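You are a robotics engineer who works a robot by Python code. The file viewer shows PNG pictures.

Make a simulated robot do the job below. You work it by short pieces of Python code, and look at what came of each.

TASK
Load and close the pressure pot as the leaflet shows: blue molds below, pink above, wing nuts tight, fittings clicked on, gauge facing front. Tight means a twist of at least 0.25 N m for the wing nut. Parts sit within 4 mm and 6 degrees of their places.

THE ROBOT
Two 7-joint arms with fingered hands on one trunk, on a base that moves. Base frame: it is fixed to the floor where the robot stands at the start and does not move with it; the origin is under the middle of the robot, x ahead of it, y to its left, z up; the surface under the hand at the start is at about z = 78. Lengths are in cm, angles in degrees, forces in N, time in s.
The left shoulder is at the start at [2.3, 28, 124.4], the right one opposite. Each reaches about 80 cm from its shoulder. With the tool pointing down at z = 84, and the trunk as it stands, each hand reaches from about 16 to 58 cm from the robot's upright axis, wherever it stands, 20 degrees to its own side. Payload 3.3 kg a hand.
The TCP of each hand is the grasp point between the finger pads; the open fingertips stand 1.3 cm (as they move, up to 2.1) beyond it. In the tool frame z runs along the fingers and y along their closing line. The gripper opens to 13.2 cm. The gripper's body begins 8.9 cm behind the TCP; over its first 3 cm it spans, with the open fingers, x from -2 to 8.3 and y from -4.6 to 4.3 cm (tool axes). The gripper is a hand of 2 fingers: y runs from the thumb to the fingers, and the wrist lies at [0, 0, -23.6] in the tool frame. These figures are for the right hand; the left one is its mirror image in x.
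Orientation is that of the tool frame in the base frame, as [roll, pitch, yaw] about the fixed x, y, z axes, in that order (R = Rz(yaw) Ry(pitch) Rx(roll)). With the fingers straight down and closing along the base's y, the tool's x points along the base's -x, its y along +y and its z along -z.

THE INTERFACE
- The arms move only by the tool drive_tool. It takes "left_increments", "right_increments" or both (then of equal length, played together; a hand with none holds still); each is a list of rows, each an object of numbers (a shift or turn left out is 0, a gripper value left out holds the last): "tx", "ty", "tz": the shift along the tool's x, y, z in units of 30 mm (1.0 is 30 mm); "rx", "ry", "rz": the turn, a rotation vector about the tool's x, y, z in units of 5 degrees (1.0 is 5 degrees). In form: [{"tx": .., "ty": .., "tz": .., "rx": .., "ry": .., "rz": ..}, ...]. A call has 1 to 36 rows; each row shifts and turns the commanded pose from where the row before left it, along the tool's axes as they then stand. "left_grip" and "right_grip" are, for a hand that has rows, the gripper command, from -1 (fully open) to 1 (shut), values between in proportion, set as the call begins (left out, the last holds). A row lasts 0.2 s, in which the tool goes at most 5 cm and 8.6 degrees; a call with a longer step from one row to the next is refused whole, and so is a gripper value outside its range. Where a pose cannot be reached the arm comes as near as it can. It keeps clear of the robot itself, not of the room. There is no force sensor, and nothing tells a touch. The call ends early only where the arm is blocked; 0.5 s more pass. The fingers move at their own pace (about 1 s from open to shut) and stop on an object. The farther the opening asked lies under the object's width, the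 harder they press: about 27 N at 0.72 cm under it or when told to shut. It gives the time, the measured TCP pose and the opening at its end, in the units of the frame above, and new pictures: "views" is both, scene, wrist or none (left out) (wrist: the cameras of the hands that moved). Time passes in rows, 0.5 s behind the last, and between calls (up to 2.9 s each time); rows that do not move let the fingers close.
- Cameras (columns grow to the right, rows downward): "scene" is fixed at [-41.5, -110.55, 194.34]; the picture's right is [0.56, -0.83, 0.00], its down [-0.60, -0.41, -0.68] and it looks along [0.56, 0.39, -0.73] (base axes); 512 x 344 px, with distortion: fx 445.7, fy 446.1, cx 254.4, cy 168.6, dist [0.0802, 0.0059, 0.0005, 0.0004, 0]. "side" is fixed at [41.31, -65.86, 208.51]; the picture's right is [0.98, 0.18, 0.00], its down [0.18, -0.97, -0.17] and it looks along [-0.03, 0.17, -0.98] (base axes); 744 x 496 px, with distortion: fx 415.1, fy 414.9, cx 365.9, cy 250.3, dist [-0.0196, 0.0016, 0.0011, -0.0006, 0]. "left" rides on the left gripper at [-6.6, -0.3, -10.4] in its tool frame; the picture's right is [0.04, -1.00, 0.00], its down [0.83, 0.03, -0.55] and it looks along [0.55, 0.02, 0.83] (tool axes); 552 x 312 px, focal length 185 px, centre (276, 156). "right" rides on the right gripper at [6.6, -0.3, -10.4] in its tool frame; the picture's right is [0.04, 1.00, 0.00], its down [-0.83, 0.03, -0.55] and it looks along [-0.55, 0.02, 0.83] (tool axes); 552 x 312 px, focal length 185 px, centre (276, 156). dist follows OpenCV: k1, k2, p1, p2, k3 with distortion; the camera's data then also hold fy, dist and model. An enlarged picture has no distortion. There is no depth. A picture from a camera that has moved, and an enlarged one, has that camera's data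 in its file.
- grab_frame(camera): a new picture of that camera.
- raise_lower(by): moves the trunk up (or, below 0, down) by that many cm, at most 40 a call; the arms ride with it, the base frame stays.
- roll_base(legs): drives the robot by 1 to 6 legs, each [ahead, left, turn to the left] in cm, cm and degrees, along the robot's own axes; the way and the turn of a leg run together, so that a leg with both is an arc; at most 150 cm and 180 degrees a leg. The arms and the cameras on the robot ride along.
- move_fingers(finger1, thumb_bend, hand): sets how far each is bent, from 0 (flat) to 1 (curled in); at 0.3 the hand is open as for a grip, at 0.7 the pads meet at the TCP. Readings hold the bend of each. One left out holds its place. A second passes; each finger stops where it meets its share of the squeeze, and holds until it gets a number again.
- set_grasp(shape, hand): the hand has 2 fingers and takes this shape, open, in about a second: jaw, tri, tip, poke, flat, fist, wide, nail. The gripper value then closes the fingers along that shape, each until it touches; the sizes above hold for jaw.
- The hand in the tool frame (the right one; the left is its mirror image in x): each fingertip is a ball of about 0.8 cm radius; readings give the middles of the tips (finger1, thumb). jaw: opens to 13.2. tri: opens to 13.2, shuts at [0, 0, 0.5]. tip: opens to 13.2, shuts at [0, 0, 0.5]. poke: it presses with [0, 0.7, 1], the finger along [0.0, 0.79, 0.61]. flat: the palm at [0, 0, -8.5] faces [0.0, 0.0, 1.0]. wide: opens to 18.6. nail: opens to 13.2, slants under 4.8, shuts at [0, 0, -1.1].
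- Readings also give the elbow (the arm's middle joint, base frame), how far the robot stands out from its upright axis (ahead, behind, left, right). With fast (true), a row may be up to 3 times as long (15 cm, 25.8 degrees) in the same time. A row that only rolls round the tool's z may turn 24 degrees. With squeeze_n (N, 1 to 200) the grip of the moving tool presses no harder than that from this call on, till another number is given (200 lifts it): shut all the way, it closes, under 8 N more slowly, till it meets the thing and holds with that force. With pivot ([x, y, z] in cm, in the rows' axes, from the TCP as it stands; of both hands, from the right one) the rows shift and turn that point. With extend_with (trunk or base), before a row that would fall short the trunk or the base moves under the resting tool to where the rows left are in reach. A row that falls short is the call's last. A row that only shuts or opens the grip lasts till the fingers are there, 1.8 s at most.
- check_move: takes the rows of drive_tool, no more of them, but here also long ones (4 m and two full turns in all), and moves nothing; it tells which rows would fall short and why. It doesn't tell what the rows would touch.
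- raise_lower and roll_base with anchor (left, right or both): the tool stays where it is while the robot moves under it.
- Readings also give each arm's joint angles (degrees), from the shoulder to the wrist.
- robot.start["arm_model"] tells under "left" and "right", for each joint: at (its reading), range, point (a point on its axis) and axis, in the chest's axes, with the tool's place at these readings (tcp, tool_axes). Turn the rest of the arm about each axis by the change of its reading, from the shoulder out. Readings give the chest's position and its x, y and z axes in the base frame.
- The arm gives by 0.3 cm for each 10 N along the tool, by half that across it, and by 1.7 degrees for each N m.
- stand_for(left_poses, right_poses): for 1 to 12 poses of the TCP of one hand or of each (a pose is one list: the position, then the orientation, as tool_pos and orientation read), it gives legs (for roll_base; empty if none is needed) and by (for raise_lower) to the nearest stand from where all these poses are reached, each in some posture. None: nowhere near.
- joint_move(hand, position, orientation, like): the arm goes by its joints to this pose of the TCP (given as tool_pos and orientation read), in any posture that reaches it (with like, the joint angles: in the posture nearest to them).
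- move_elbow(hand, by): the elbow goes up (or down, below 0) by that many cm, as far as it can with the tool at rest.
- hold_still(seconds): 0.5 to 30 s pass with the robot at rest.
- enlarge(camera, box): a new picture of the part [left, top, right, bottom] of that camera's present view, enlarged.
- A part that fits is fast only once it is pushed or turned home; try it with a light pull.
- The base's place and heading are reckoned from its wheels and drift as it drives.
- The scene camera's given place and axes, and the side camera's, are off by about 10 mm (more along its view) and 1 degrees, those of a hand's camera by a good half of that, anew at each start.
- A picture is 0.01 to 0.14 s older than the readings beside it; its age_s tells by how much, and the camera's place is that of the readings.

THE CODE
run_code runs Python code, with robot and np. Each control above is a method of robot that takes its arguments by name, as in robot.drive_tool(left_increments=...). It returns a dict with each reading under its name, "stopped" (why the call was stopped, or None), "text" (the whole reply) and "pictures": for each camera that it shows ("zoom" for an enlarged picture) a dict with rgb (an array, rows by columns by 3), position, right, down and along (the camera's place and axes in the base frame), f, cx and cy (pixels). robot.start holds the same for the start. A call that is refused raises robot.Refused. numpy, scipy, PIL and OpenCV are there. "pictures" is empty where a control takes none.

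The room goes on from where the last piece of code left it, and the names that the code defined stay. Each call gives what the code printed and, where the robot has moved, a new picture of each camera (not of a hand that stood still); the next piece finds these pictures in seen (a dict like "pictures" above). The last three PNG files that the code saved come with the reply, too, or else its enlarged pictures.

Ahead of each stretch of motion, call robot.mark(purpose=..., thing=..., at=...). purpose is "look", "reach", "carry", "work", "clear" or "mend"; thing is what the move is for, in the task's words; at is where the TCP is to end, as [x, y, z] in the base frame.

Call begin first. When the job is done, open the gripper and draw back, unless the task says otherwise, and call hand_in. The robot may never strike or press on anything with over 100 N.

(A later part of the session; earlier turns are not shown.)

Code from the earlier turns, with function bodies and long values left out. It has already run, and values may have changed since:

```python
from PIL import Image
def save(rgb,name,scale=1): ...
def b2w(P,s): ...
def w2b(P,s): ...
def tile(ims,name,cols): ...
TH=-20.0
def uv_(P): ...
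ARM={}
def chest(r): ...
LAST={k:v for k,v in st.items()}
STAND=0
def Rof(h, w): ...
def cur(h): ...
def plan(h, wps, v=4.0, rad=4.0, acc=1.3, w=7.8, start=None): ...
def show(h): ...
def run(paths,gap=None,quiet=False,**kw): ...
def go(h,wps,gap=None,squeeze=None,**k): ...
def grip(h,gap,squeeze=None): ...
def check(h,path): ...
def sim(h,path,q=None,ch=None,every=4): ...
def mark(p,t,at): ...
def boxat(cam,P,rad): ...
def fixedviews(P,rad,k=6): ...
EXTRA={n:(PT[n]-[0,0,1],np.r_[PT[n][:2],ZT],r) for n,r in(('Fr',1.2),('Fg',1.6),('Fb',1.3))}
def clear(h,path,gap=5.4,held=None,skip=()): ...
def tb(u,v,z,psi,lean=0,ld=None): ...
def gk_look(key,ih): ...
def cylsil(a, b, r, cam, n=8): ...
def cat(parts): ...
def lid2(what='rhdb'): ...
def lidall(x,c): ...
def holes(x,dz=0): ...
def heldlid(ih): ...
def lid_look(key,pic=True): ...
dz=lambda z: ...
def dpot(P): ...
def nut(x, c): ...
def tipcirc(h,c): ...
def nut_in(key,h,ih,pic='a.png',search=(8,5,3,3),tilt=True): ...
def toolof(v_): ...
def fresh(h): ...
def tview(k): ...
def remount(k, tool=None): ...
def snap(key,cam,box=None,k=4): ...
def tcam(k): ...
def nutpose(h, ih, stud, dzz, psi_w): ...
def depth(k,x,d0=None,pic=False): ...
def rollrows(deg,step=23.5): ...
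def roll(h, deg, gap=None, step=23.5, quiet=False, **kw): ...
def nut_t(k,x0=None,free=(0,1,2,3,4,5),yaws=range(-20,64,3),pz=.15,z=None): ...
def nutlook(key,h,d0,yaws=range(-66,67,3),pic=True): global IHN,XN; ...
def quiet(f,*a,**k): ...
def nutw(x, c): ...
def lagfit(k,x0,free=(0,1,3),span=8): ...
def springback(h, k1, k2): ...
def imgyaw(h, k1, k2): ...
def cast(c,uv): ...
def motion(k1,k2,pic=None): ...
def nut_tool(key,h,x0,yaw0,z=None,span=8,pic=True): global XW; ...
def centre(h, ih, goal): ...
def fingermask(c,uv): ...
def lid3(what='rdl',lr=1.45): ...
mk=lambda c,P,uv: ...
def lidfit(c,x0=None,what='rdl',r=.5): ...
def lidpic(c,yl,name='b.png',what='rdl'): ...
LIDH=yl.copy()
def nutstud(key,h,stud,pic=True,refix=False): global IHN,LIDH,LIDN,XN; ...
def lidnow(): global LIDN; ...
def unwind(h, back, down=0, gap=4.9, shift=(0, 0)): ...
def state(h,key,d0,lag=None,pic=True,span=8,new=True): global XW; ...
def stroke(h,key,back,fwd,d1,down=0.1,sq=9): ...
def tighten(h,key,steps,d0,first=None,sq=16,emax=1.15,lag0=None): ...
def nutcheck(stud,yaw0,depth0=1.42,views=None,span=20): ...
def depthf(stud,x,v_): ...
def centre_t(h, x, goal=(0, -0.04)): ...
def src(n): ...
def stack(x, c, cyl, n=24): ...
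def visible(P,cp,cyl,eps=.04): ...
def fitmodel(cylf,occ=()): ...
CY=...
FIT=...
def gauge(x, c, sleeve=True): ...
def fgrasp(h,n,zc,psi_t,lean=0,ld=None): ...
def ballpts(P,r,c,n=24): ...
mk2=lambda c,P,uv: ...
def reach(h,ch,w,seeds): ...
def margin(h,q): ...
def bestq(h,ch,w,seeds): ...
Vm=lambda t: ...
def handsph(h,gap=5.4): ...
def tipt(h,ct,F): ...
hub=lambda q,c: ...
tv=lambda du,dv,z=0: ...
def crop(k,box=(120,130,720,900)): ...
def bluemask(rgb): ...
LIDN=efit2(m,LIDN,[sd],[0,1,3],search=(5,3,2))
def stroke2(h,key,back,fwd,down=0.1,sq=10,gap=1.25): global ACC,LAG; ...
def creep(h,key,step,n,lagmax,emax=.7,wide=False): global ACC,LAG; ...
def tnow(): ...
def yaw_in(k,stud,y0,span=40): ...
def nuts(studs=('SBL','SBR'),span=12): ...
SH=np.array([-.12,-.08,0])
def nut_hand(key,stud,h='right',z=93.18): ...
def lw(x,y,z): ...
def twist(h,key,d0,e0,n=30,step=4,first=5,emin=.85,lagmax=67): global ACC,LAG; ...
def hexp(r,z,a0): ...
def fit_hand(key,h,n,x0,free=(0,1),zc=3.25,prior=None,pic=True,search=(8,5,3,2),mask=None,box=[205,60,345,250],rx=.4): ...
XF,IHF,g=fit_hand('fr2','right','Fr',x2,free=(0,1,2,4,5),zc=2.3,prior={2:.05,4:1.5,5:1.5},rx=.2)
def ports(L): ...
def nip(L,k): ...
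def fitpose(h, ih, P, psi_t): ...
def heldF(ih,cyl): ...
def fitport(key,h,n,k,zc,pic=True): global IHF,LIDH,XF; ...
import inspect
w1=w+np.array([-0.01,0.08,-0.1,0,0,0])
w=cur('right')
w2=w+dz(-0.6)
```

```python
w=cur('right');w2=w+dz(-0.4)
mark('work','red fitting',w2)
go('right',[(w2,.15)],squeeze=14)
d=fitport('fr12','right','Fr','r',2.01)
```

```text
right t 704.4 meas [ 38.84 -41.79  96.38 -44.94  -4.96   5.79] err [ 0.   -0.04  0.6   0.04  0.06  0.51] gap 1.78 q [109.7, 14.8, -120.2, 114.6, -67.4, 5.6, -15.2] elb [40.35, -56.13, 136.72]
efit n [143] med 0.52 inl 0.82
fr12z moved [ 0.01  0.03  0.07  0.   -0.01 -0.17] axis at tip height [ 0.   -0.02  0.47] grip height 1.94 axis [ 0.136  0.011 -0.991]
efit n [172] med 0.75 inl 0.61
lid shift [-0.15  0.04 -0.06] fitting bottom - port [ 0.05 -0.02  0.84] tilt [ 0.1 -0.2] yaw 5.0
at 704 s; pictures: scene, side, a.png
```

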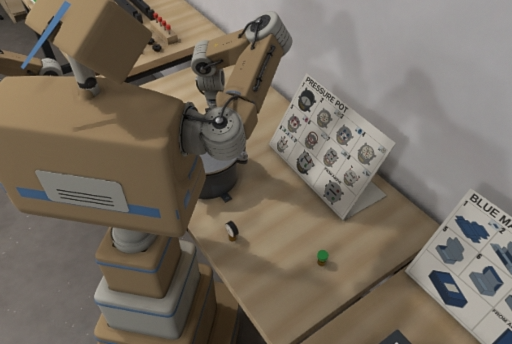

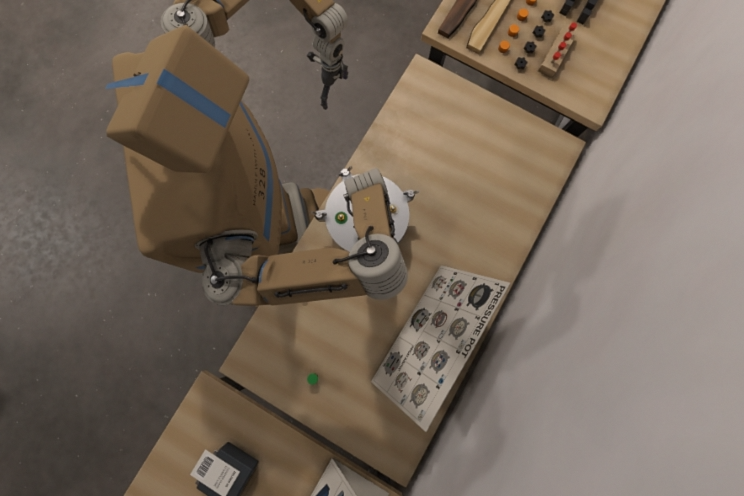

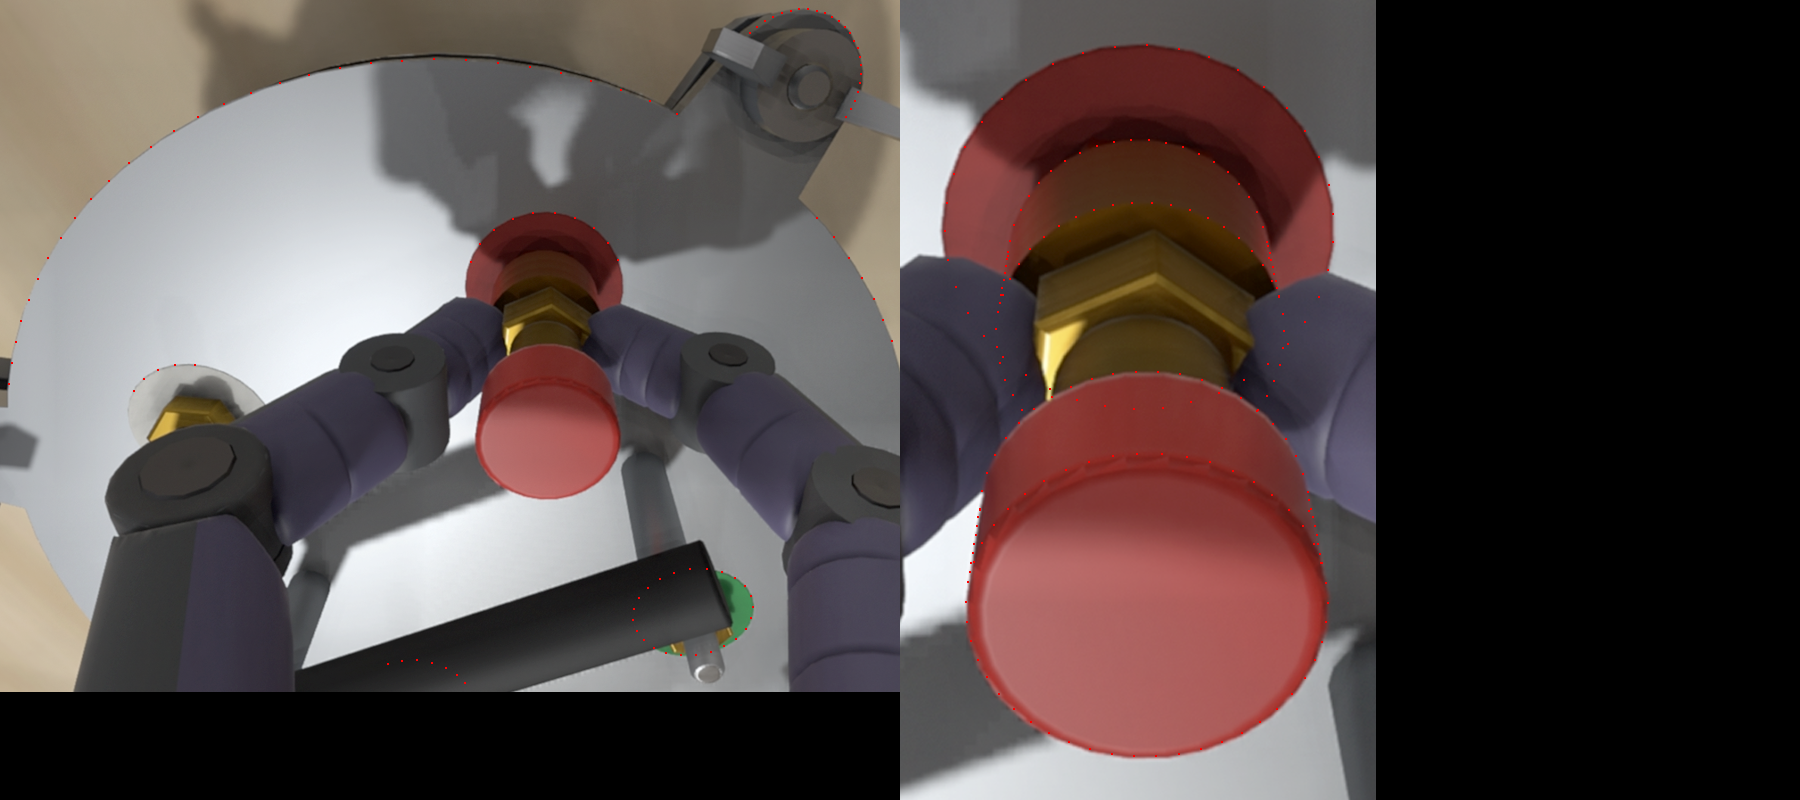

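```python
w=cur('right');w2=w.copy();w2[2]=97.1
mark('work','red fitting',w2)
go('right',[(w2,.4)],squeeze=14)
d=fitport('fr13','right','Fr','r',2.0)
```

```text
right t 705.7 meas [ 38.91 -41.76  96.8  -45.04  -4.74   5.59] err [ 0.07 -0.01 -0.3  -0.06  0.28  0.3 ] gap 1.51 q [110.3, 15.1, -119.6, 115.5, -67.6, 5.9, -14.6] elb [40.89, -56.16, 136.33]
efit n [142] med 0.52 inl 0.8
fr13z moved [ 0.02 -0.03 -0.27  0.   -0.05  0.17] axis at tip height [ 0.04 -0.02  0.47] grip height 2.21 axis [ 0.134  0.01  -0.991]
efit n [173] med 0.7 inl 0.65
lid shift [-0.07  0.06  0.1 ] fitting bottom - port [ 0.05 -0.03  0.83] tilt [ 0.3 -0.3] yaw 4.9
at 706 s; pictures: scene, side, a.png
```

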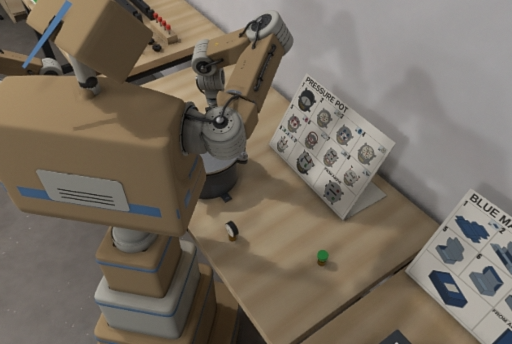

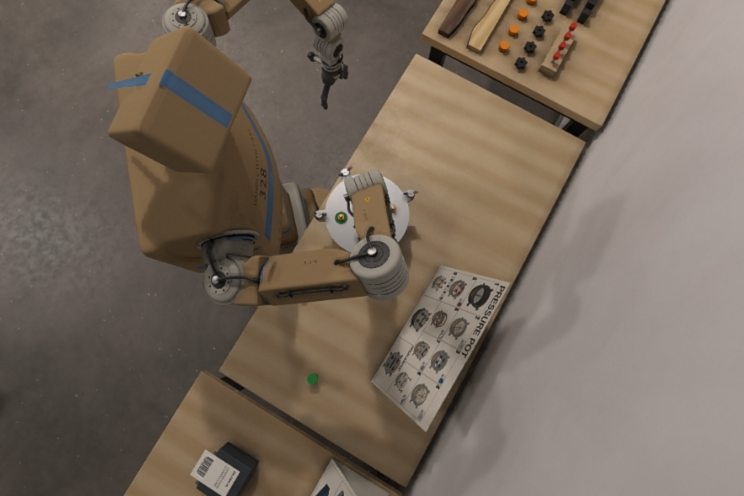

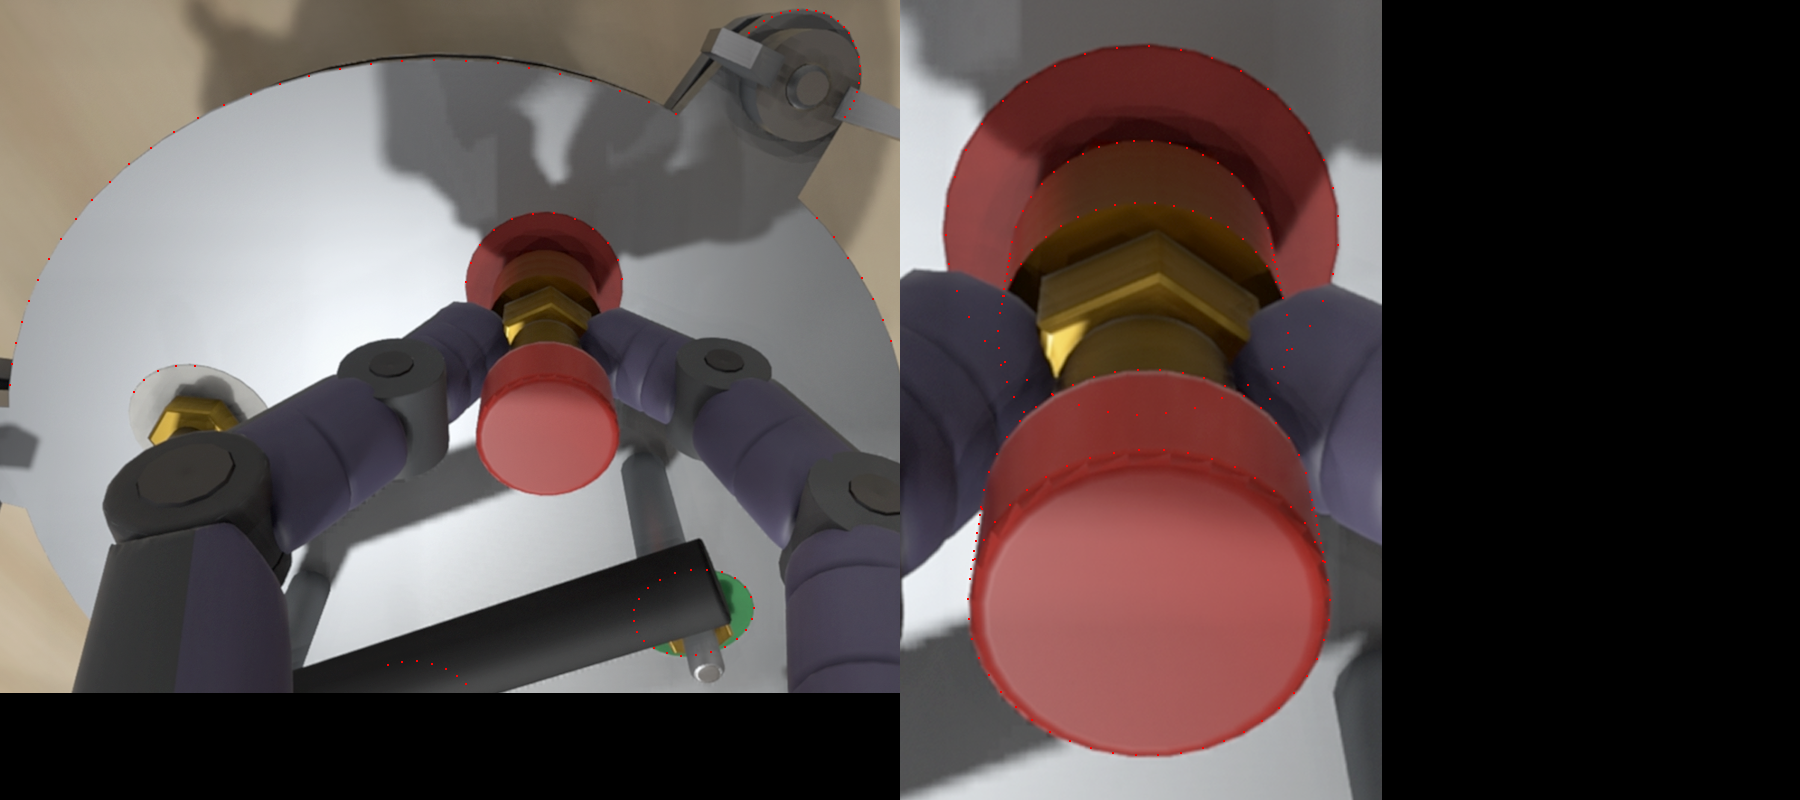

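```python
XR=XF.copy();print('red seated',XR.round(2),'lid',LIDH.round(2), (XR[:3]-nip(LIDH,'r')).round(2))
print(EXTRA, LAST['chest'] if 'chest' in LAST else [k for k in LAST if 'chest' in k])
```

```text
red seated [ 39.71 -42.71  94.13   4.94   0.29  -0.26   1.18   1.6    1.08   4.47   5.55] lid [ 35.85 -36.17  93.31  70.02   0.08  -0.08  12.2    0.48   4.49   0.86   6.2    1.84  -0.02] [ 0.05 -0.03  0.83]
{'Fg': (array([ 28.44470846, -85.72656999,  81.60145545]), array([ 28.44470846, -85.72656999,  78.2715074 ]), 1.6), 'handle': (array([ 33.88507505, -41.9925468 ,  97.68      ]), array([ 38.12911316, -30.3414464 ,  97.68      ]), 0.9), 'nutBL': (array([ 47.37135784, -28.27462828,  94.39339795]), array([ 47.37135784, -28.27462828,  94.49339795]), 2.6), 'nutFR': (array([ 22.53314456, -39.00566085,  94.40137558]), array([ 22.53314456, -39.00566085,  94.50137558]), 2.6), 'Fw': (array([ 20.1805988 , -58.87523209,  80.08      ]), array([ 20.1805988 , -58.87523209,  82.98      ]), 2.5), 'nutBR': (array([ 39.60259803, -49.5018571 ,  94.39339923]), array([ 39.60259803, -49.5018571 ,  94.49339923]), 2.6), 'nutFL': (array([ 27.55432262, -25.25113597,  94.37022592]), array([ 27.55432262, -25.25113597,  94.47022592]), 2.6)} ['chest position', 'chest axes']
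at 706 s; pictures: none, as the robot has not moved
```

```python
EXTRA['Fr']=(XR[:3]+[0,0,1],XR[:3]+[0,0,4.6],1.3)
print(ARM['right']['lo'],ARM['right']['hi'])
ch=chest(LAST);q0=np.array(LAST['right_joint angles'],float)
Pg=nip(LIDN,'g')+[0,0,.84]
def Wat(P,zc,psi,lean,ld):
    w=tb(0,0,0,psi,lean,ld);R=Rof('right',w[3:]);w[:3]=w2b(P+[0,0,zc],STAND)-R@np.array([0,0,.47]);return w
for lean,rel in [(0,0),(8,180),(8,0)]:
  for psi in range(-90,181,30):
    o=[]
    for P,up in [(FIT['Fg'][:3],0),(FIT['Fg'][:3],8),(Pg,0),(Pg,3.5)]:
        q=bestq('right',ch,Wat(P,3.8,psi,lean,psi+rel)+dz(up),[q0])
        o.append(None if q is None else (round(margin('right',q)),int(q[6])))
    print(lean,rel,psi,o)
```

```text
[ -66.  -23. -147.    2.  -84. -115. -172.] [170. 147. 147. 144.  84. 115. 172.]
0 0 -90 [(13, -54), (19, -46), (16, 71), (15, 72)]
0 0 -60 [(14, -83), (19, -75), (16, 41), (15, 42)]
0 0 -30 [(29, -107), (19, -106), (16, 11), (15, 12)]
0 0 0 [(29, -137), (19, -136), (16, -18), (15, -17)]
0 0 30 [(13, -174), (19, -166), (16, -48), (15, -47)]
0 0 60 [(14, -203), (19, -195), (16, -78), (15, -77)]
0 0 90 [(14, -233), (18, -225), (16, -108), (15, -107)]
0 0 120 [(15, -262), (19, -256), (16, -138), (15, -137)]
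0 0 150 [(16, -292), (19, -286), (16, -168), (15, -167)]
0 0 180 [(16, 37), (19, 43), (16, 161), (15, 162)]
8 180 -90 [(27, -39), (15, -33), (19, 66), (19, 67)]
8 180 -60 [(14, -74), (12, -66), (19, 41), (19, 41)]
8 180 -30 [(23, -107), (11, -103), (18, 16), (18, 16)]
8 180 0 [(24, -139), (13, -140), (15, -9), (14, -9)]
8 180 30 [(27, -171), (16, -173), (11, -37), (9, -37)]
8 180 60 [(17, -207), (19, -206), (8, -69), (6, -68)]
8 180 90 [(13, -244), (23, -234), (8, -104), (6, -103)]
8 180 120 [(14, -270), (26, -262), (10, -140), (8, -138)]
8 180 150 [(20, -293), (27, -290), (14, -175), (12, -173)]
8 180 180 [(25, 41), (24, 44), (19, 151), (17, 153)]
8 0 -90 [(13, -65), (23, -53), (8, 75), (6, 76)]
8 0 -60 [(13, -91), (26, -82), (10, 39), (8, 41)]
8 0 -30 [(16, -115), (27, -109), (14, 4), (12, 6)]
8 0 0 [(23, -138), (26, -135), (18, -28), (17, -25)]
8 0 30 [(27, -163), (23, -160), (21, -58), (21, -56)]
8 0 60 [(28, -190), (19, -186), (21, -86), (21, -85)]
8 0 90 [(25, -219), (15, -214), (20, -113), (20, -112)]
8 0 120 [(18, -253), (12, -246), (19, -138), (20, -137)]
8 0 150 [(11, -292), (11, -283), (19, -163), (18, -163)]
8 0 180 [(9, 26), (13, 38), (15, 170), (14, 170)]
at 706 s; pictures: none, as the robot has not moved
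```

```python
w0=cur('right');lean=np.hypot(*w0[4:6]);ld=np.degrees(np.arctan2(w0[5],w0[4]))-TH;print(uv_(b2w(w0[:3],STAND)),lean,ld)
WG=fgrasp('right','Fg',3.8,-25)
a=tb(8.6,-6.1,99.0,-25,6,ld)
path=plan('right',[(a,2),tb(15,-14,98.5,-25,3,ld),tb(16,-30,93,-25),WG+dz(5),(WG+dz(1.8),2)])
print(len(path));clear('right',path[1:],gap=5.8);r=check('right',path);sim('right',path)
```

```text
[ 5.52595673 -4.92636943 97.1       ] 7.2864387037729506 153.52249720265485
17
clear {'pot': (2.6, 1, [10.0, -8.0, 99.0]), 'bench': (4.5, 0, [10.0, -49.0, 84.0]), 'Fg': (1.8, 0, [10.0, -49.0, 84.0]), 'nutBR': (0.5, 1, [10.0, -8.0, 99.0]), 'Fr': (2.1, 1, [8.0, -6.0, 98.0])}
check 17 every row is in reach
right fingertips at the last pose, as now bent (base frame): [[26.6, -85.7, 83.6], [28.6, -83.7, 83.6]]
0 [ 39.4 -42.2  97.5 -45.   -4.8   5.1] [ 111.   17. -120.  115.  -67.    7.  -17.] 0.0 elbow [ 41. -57. 137.]
4 [ 44.  -53.2  98.3 -45.   -2.2   2.3] [ 117.   43. -128.  120.  -67.    6.  -39.] 0.0 elbow [ 40. -70. 137.]
8 [ 40.4 -67.4  93.5 -45.   -0.2   0.3] [ 122.   76. -140.  126.  -70.   -5.  -65.] 0.01 elbow [ 32. -84. 131.]
12 [ 31.9 -79.5  89.2 -45.    0.    0. ] [ 105.  114. -122.  126.  -78.  -16.  -99.] 0.0 elbow [ 16. -91. 124.]
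16 [ 27.7 -84.8  84.1 -45.    0.    0. ] [ 106.  126. -131.  115.  -68.  -20. -123.] 0.0 elbow [ 10. -91. 122.]
at 706 s; pictures: scene, side
```

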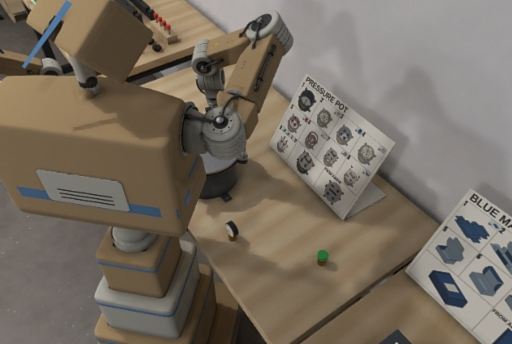

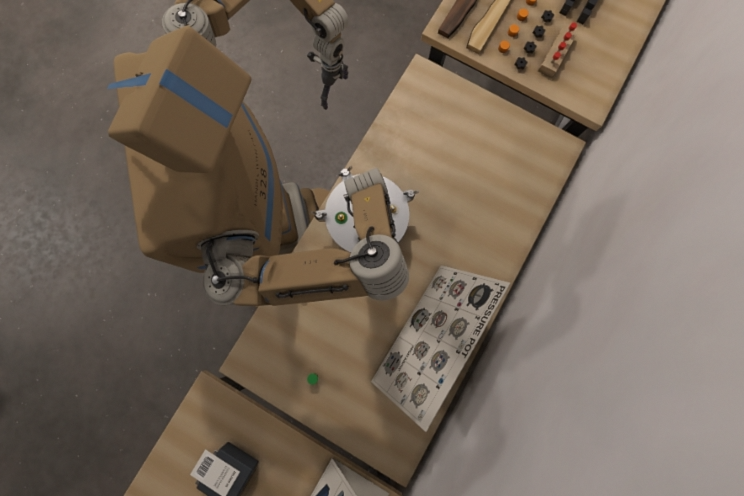

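```python
a=tb(8.0,-5.9,99.6,-25,6,ld)
path=plan('right',[(a,2),tb(15,-14,99.5,-25,3,ld),tb(16,-30,93,-25),WG+dz(5),(WG+dz(1.8),2)])
clear('right',path[1:],gap=5.8)
mark('clear','red fitting',a)
grip('right',5.8,squeeze=7)
mark('reach','green fitting',WG+dz(1.8))
run({'right':path},squeeze_n=7)
x,ih,g=fit_hand('fg1','right','Fg',FIT['Fg'],free=(0,1),zc=3.8)
```

```text
clear {'pot': (3.3, 1, [10.0, -8.0, 100.0]), 'bench': (4.5, 0, [10.0, -49.0, 84.0]), 'Fg': (1.8, 0, [10.0, -49.0, 84.0]), 'handle': (4.9, 1, [7.0, -6.0, 99.0]), 'nutBR': (1.2, 1, [10.0, -8.0, 100.0]), 'Fr': (2.0, 1, [7.0, -6.0, 99.0])}
right t 707.0 meas [ 38.77 -41.76  97.01 -45.04  -4.81   5.66] err [-0.07 -0.01 -0.09 -0.06  0.21  0.37] gap 5.71 q [110.7, 15.2, -119.4, 115.5, -67.7, 6.2, -14.6] elb [40.67, -56.19, 136.99]
 tips [[-0.03, 3.61, 0.5], [0.05, -3.71, 0.52]] bend [0.53, 0.52]
right t 711.5 meas [ 27.6  -84.92  84.12 -44.9    0.    -0.  ] err [-0.13 -0.1  -0.03  0.08  0.    0.  ] gap 5.73 q [87.5, 118.5, -128.2, 117.5, -51.8, -16.3, -118.4] elb [13.1, -91.8, 127.2]
efit n [136] med 0.74 inl 0.56
fg1 moved [0.04 0.01 0.   0.   0.   0.  ] axis at tip height [ 0.04 -0.19  0.47] grip height 5.57 axis [ 0. -0. -1.]
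at 712 s; pictures: scene, right, side, a.png
```

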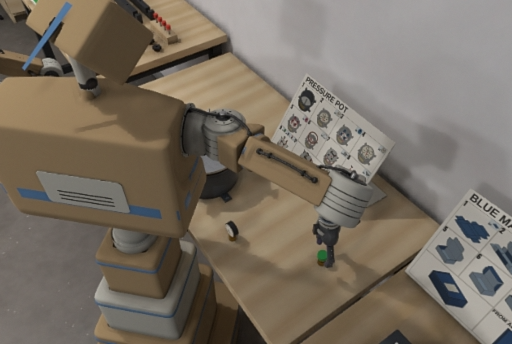

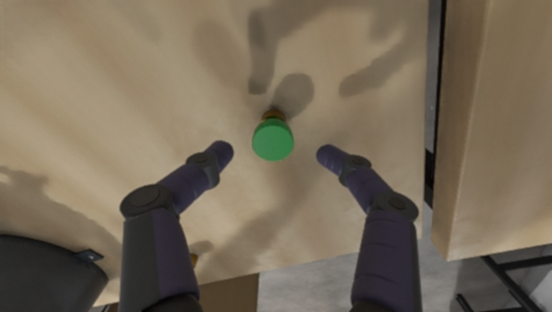

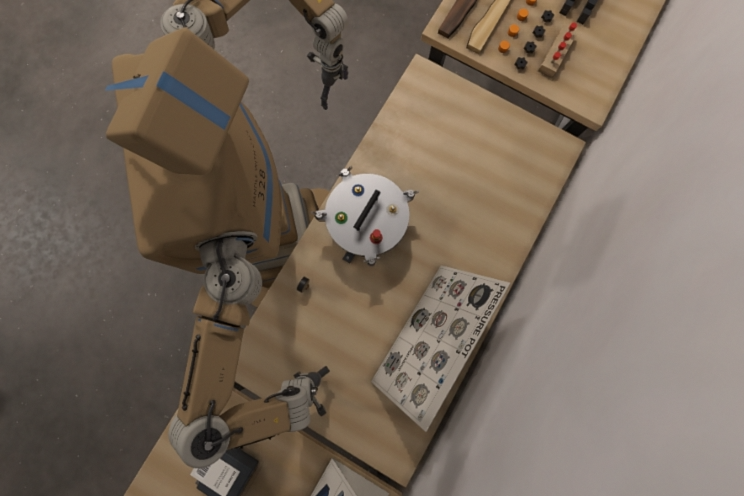

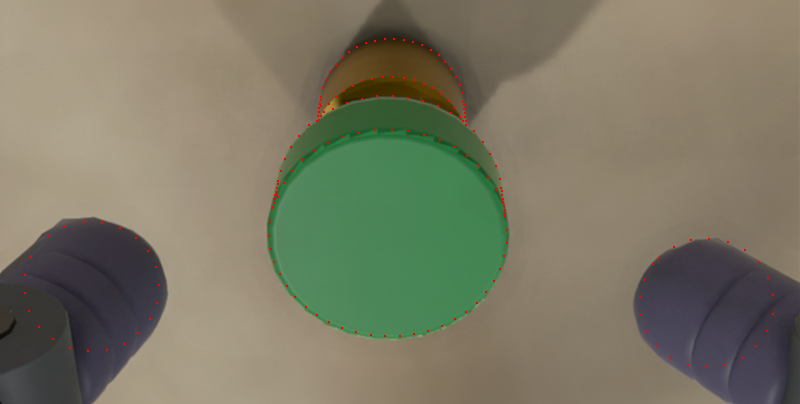

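```python
XG=x.copy();GG=g.copy()
nuts(('SFR','SFL','SBL','SBR'))
r=robot.enlarge(camera='right',box=[130,150,552,312]);save(r['pictures']['zoom']['rgb'],'a.png');print(r['pictures']['zoom']['rgb'].shape)
r=robot.enlarge(camera='side',box=[230,150,450,330]);save(r['pictures']['zoom']['rgb'],'b.png')
```

```text
t 711.5 {'SFR': 4.5, 'SFL': 43.2, 'SBL': 16.0, 'SBR': 25.3}
(312, 552, 3)
at 712 s; pictures: a.png, b.png
```

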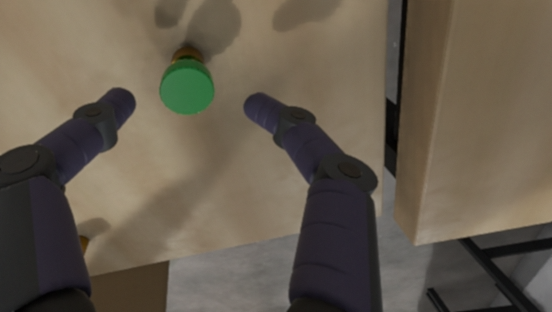

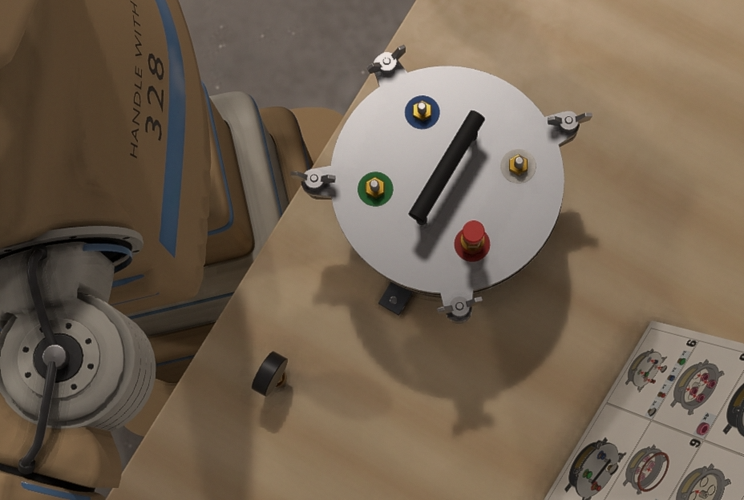

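```python
FIT['Fg']=XG.copy()
w=cur('right');R=Rof('right',w[3:]);dd=R@np.array([GG[0],GG[1]+.04,0]);w1=w+np.r_[dd[:2],-1.77,0,0,0]
mark('reach','green fitting',w1)
go('right',[(w1,1.0)],squeeze=7)
x,ih,g=fit_hand('fg2','right','Fg',FIT['Fg'],free=(0,1),zc=3.8,rx=.16,pic=False)
if abs(g[0])<.12:
    grip('right',2.7,squeeze=7)
    x,IHF,g=fit_hand('fg3','right','Fg',x,free=(0,1,4,5),zc=3.8,rx=.16,prior={4:1,5:1})
```

```text
right t 712.6 meas [ 27.73 -84.79  82.24 -44.8    0.07  -0.07] err [-0.13 -0.04 -0.14  0.18  0.07 -0.07] gap 5.73 q [89.9, 116.3, -133.8, 115.0, -48.2, -16.9, -119.3] elb [13.76, -92.04, 126.29]
efit n [143] med 0.61 inl 0.69
fg2 moved [ 0.03 -0.02  0.    0.    0.    0.  ] axis at tip height [ 0.08 -0.02  0.47] grip height 3.69 axis [-0.002 -0.    -1.   ]
right t 714.0 meas [ 27.72 -84.79  82.26 -44.8    0.07  -0.07] err [-0.14 -0.04 -0.12  0.18  0.07 -0.07] gap 2.88 q [89.8, 116.4, -133.8, 115.0, -48.2, -17.0, -119.3] elb [13.76, -92.04, 126.29]
 tips [[0.04, 2.09, 0.53], [-0.02, -2.17, 0.34]] bend [0.62, 0.61]
efit n [138] med 0.53 inl 0.67
fg3 moved [-0.03  0.01  0.    0.    0.09 -0.16] axis at tip height [ 0.07 -0.01  0.47] grip height 3.71 axis [ 0.001  0.001 -1.   ]
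at 714 s; pictures: scene, right, side, a.png
```

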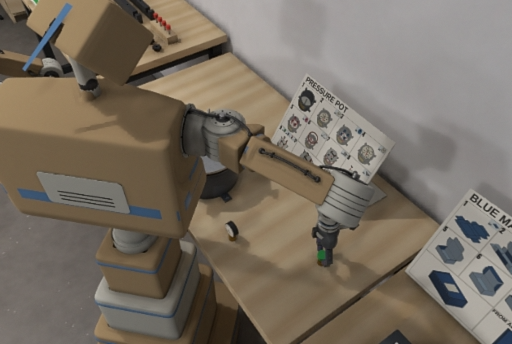

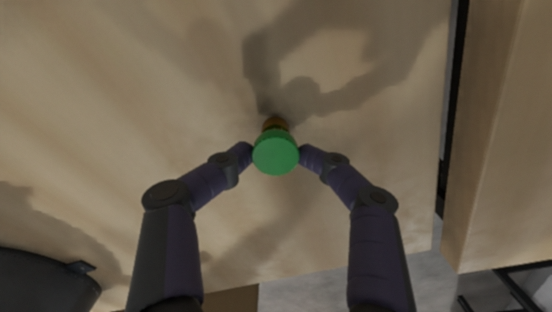

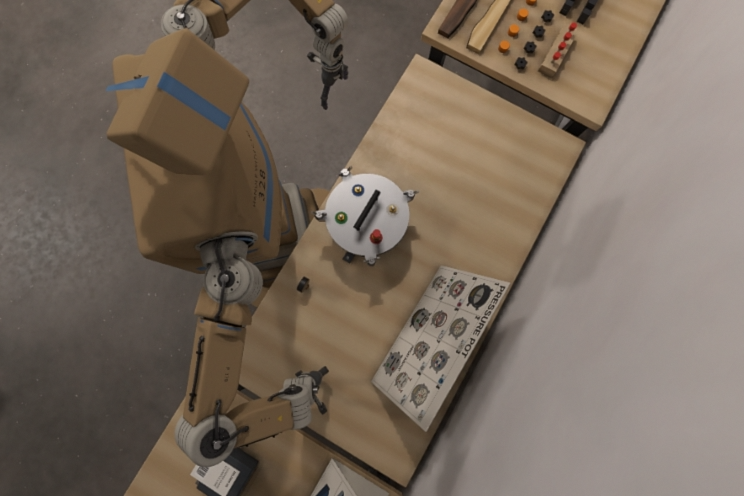

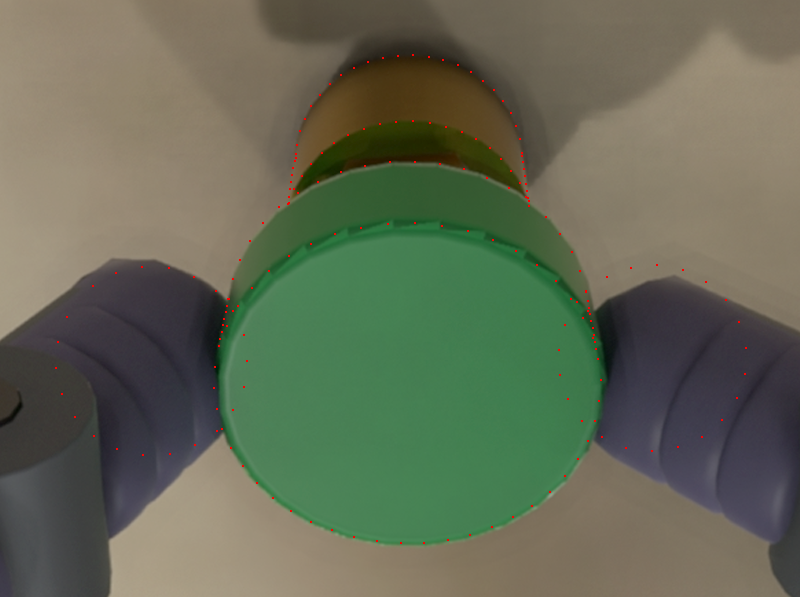

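```python
EXTRA.pop('Fg',None)
w0=cur('right')
PG=nip(LIDN,'g')+[SH[0],SH[1],2.6] if False else nip(LIDN,'g')+[-0.08,0.05,2.6]
WP=fitpose('right',IHF,PG,-15);print(WP.round(2),uv_(b2w(WP[:3],STAND)))
path=plan('right',[(w0+dz(4),2),tb(16,-33,93,-25),tb(12,-19,101.6,-22),tb(-1,-11.5,102,-18),(WP+dz(1.2),2),(WP,.8)],v=3.5,acc=1.0)
H=heldF(IHF,[(0.6,1.3),(1.2,1.3),(3.8,1.65)])
print(len(path));clear('right',path[1:],gap=2.9,held=H);r=check('right',path);sim('right',path)
```

```text
[ 27.96 -37.77  99.96 -34.98  -0.03   0.08] [-6.05953477 -4.90332363 99.96306432]
23
clear {'pot': (-0.7, 24, [-6.0, -5.0, 100.0]), 'bench': (1.6, 24, [10.0, -49.0, 85.0]), 'handle': (1.7, 24, [-3.0, -9.0, 102.0]), 'nutFR': (2.6, 24, [-6.0, -5.0, 100.0]), 'nutBR': (2.0, 24, [6.0, -15.0, 102.0])}
check 23 every row is in reach
right fingertips at the last pose, as now bent (base frame): [[26.7, -39.5, 99.3], [29.1, -36.0, 99.4]]
0 [ 27.9 -84.7  83.1 -45.    0.    0. ] [  90.  116. -132.  115.  -50.  -16. -118.] 0.01 elbow [ 14. -92. 127.]
4 [ 32.7 -79.2  89.2 -45.    0.    0. ] [  88.  108. -113.  126.  -69.  -14.  -96.] 0.0 elbow [ 19. -91. 127.]
8 [ 39.3 -68.9  94.7 -44.4   0.    0. ] [  95.   84. -104.  128.  -83.   -5.  -67.] 0.0 elbow [ 30. -86. 128.]
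12 [ 39.3 -57.1 101.2 -41.8   0.    0. ] [ 115.   57. -112.  133.  -80.    9.  -40.] 0.0 elbow [ 38. -77. 135.]
16 [ 31.4 -46.5 101.9 -38.2  -0.    0. ] [ 113.   30. -104.  140.  -73.   10.   -8.] 0.0 elbow [ 41. -64. 138.]
20 [ 28.2 -38.5 101.2 -35.3  -0.    0.1] [ 110.   12. -102.  129.  -72.   10.   -4.] 0.0 elbow [ 40. -54. 137.]
22 [ 28.  -37.8 100.  -35.   -0.    0.1] [ 108.   10. -103.  127.  -71.    8.   -4.] 0.01 elbow [ 39. -53. 137.]
at 714 s; pictures: scene, side
```

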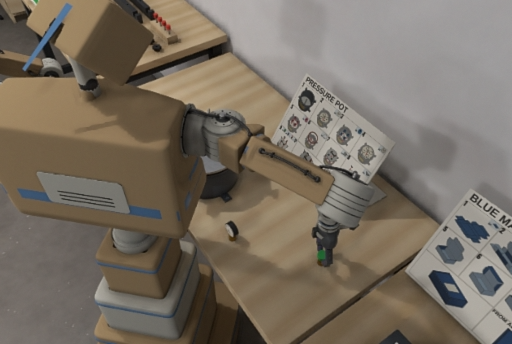

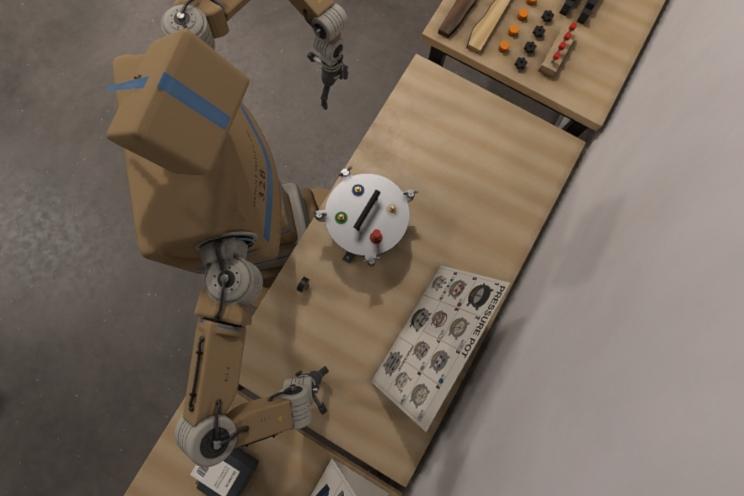

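```python
mark('carry','green fitting',WP)
run({'right':path},squeeze_n=7)
d=fitport('fg4','right','Fg','g',3.7)
```

```text
right t 719.1 meas [ 28.01 -37.6   99.91 -35.    -0.16   0.48] err [ 0.05  0.17 -0.05 -0.02 -0.12  0.39] gap 2.9 q [112.9, 7.2, -108.2, 128.0, -64.9, 8.6, -2.0] elb [38.41, -52.54, 138.54]
efit n [139] med 0.51 inl 0.77
fg4z moved [ 0.    0.06  0.06  0.    0.67 -1.15] axis at tip height [ 0.11 -0.03  0.47] grip height 3.65 axis [ 0.022  0.011 -1.   ]
efit n [93] med 0.25 inl 0.98
lid shift [-0.07 -0.08  0.03] fitting bottom - port [0.06 0.33 2.57] tilt [ 0.5 -0.8] yaw 9.8
at 719 s; pictures: scene, right, side, a.png
```

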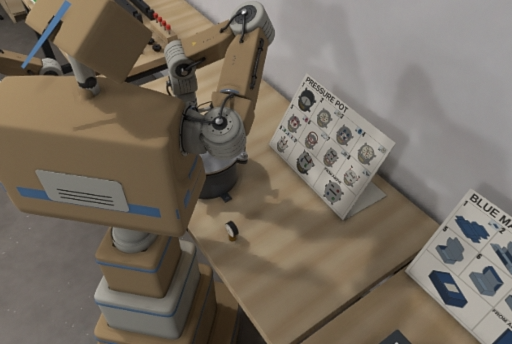

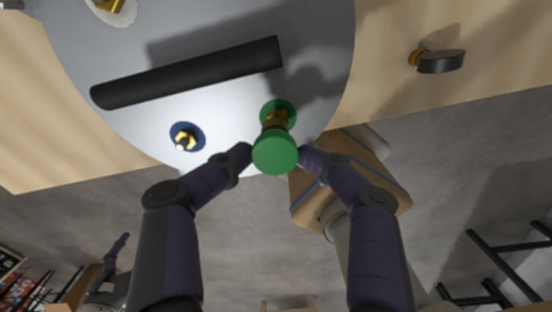

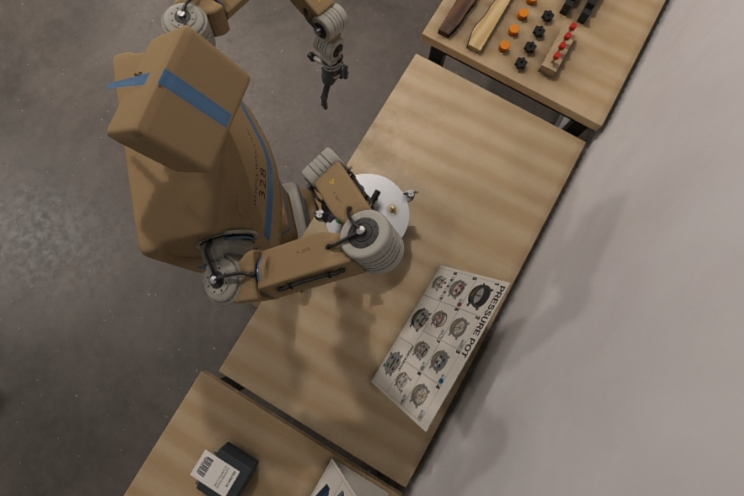

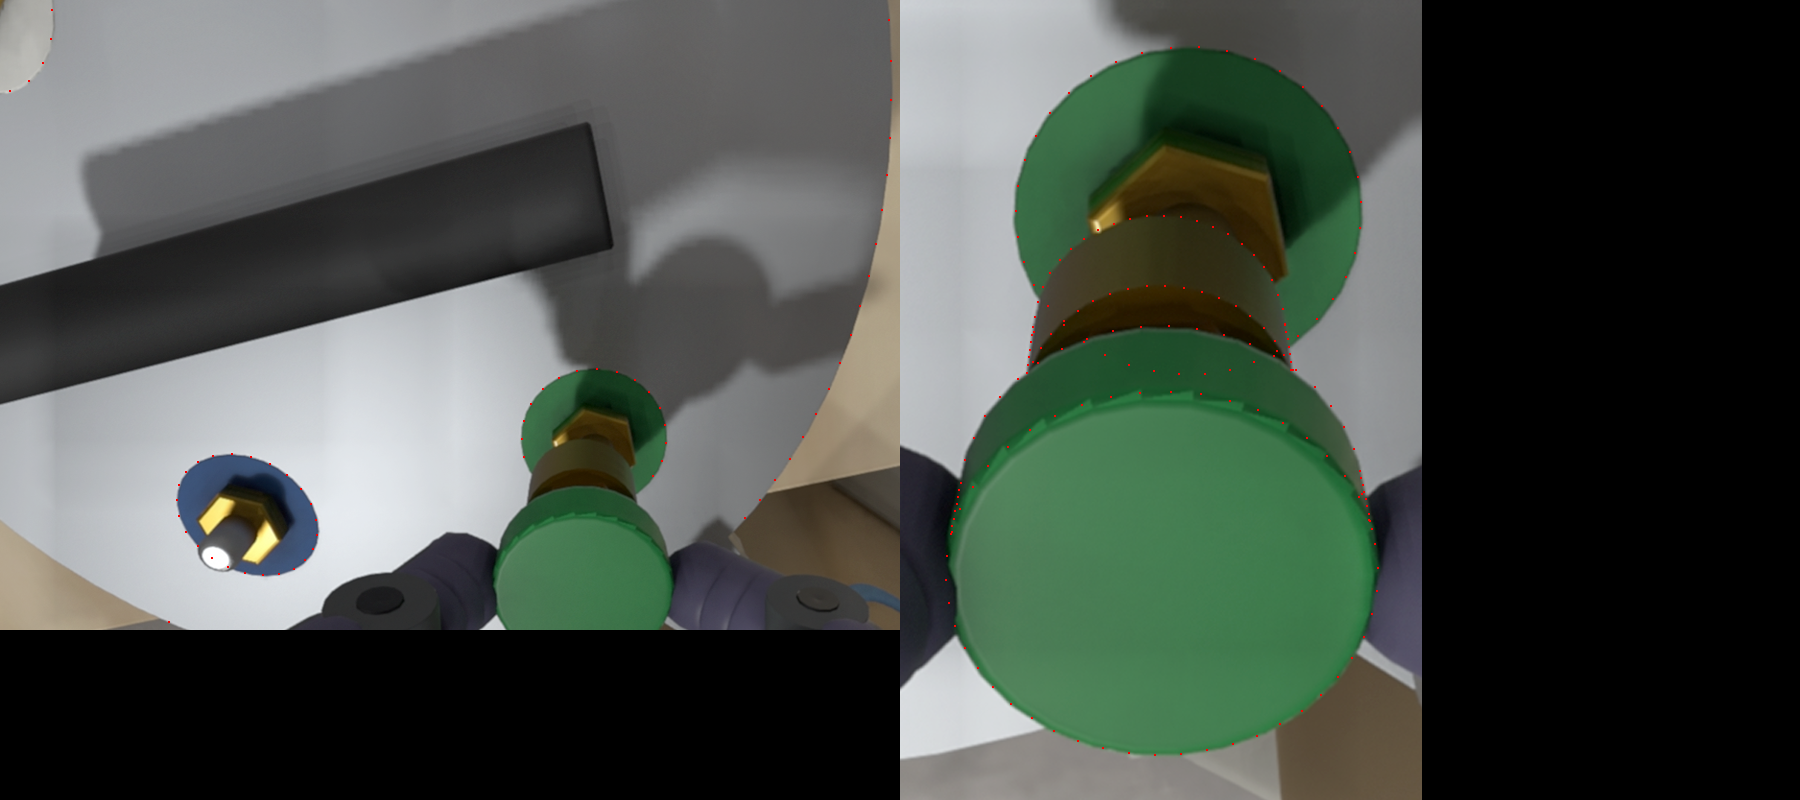

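```python
def zz(cam,box):
    r=robot.enlarge(camera=cam,box=box);return Image.fromarray(r['pictures']['zoom']['rgb'].astype(np.uint8))
def gam(im,g=.75): return Image.fromarray((255*(np.asarray(im)/255.)**g).astype(np.uint8))
ims=[gam(zz('right',b)) for b in ([280,105,420,215],[410,85,552,200],[410,195,552,312],[190,170,370,312],[0,165,160,312])]
print([i.size for i in ims]);tile([i.resize((660,int(660*i.height/i.width))) for i in ims],'a.png',3)
```

```text
[(552, 312), (552, 312), (552, 312), (552, 312), (552, 312)]
at 719 s; pictures: a.png
```

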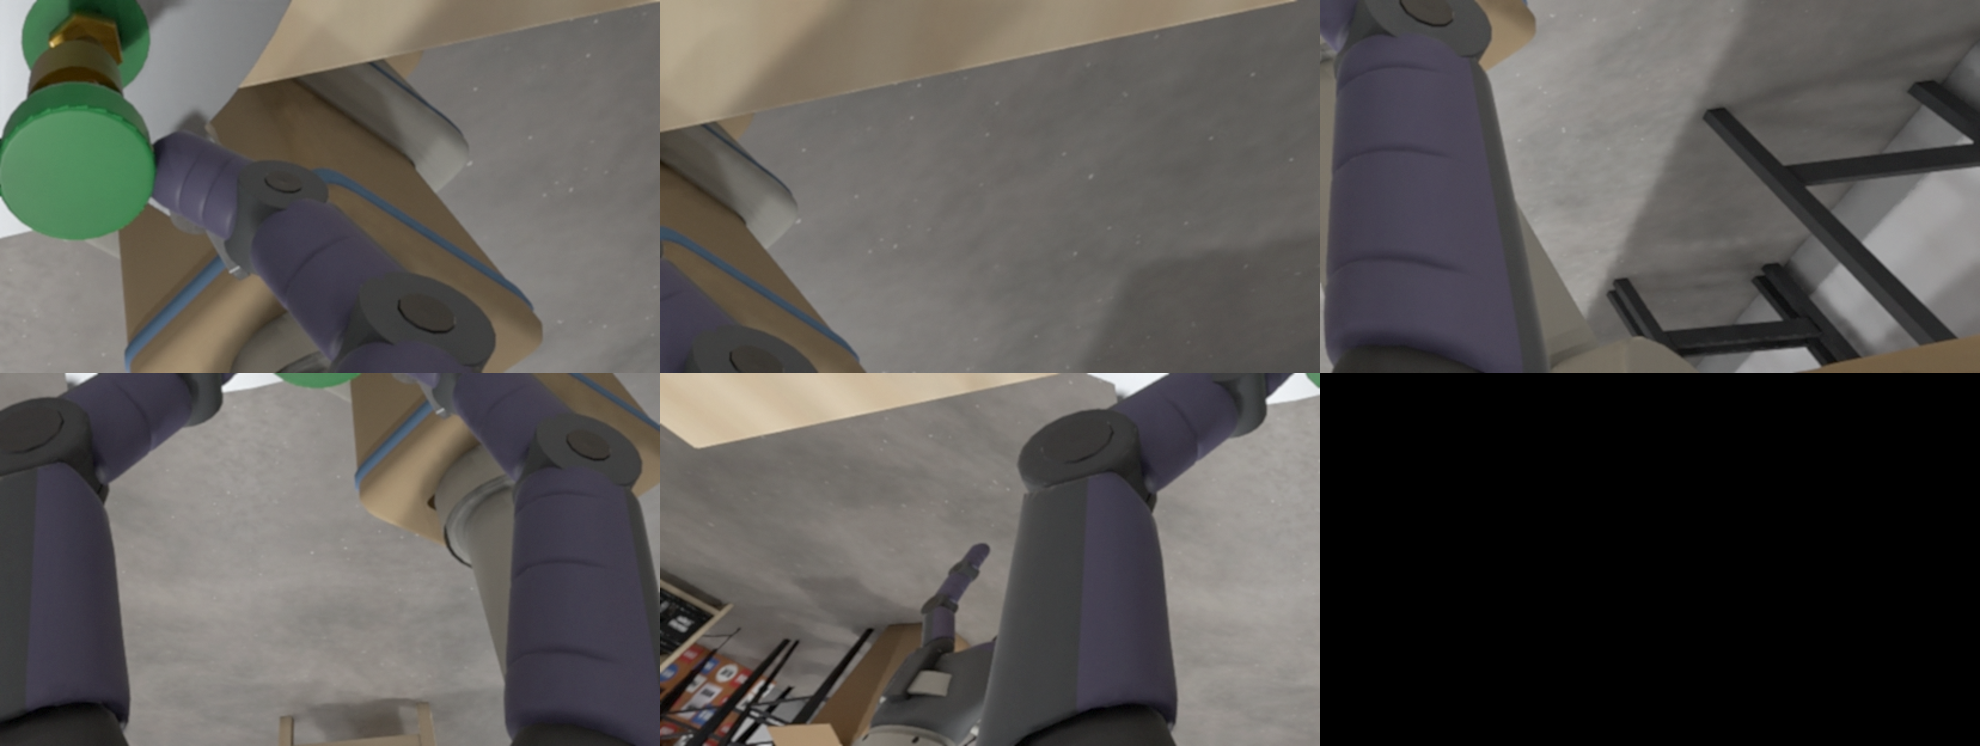

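```python
w=cur('right')
w1=w+np.array([-0.06,-0.31,-0.05,0,0,0]);w2=w1+dz(-1.5)
mark('work','green fitting',w2)
go('right',[(w1,.3),(w2,.35)],rad=.1,squeeze=7)
d=fitport('fg5','right','Fg','g',3.65)
```

```text
right t 721.3 meas [ 27.72 -38.06  98.18 -35.1   -0.27   0.31] err [-0.18  0.02 -0.23 -0.12 -0.24  0.23] gap 2.9 q [110.5, 7.0, -110.0, 128.7, -64.7, 5.0, -1.8] elb [39.24, -52.4, 137.4]
efit n [135] med 0.35 inl 0.8
fg5z moved [ 0.05  0.12 -0.01  0.   -0.52 -1.38] axis at tip height [ 0.1  -0.06  0.47] grip height 3.67 axis [ 0.029  0.036 -0.999]
efit n [81] med 0.25 inl 0.96
lid shift [-0.24 -0.06 -0.11] fitting bottom - port [-0.01 -0.01  0.97] tilt [-0.1 -2.3] yaw 9.7
at 721 s; pictures: scene, right, side, a.png
```

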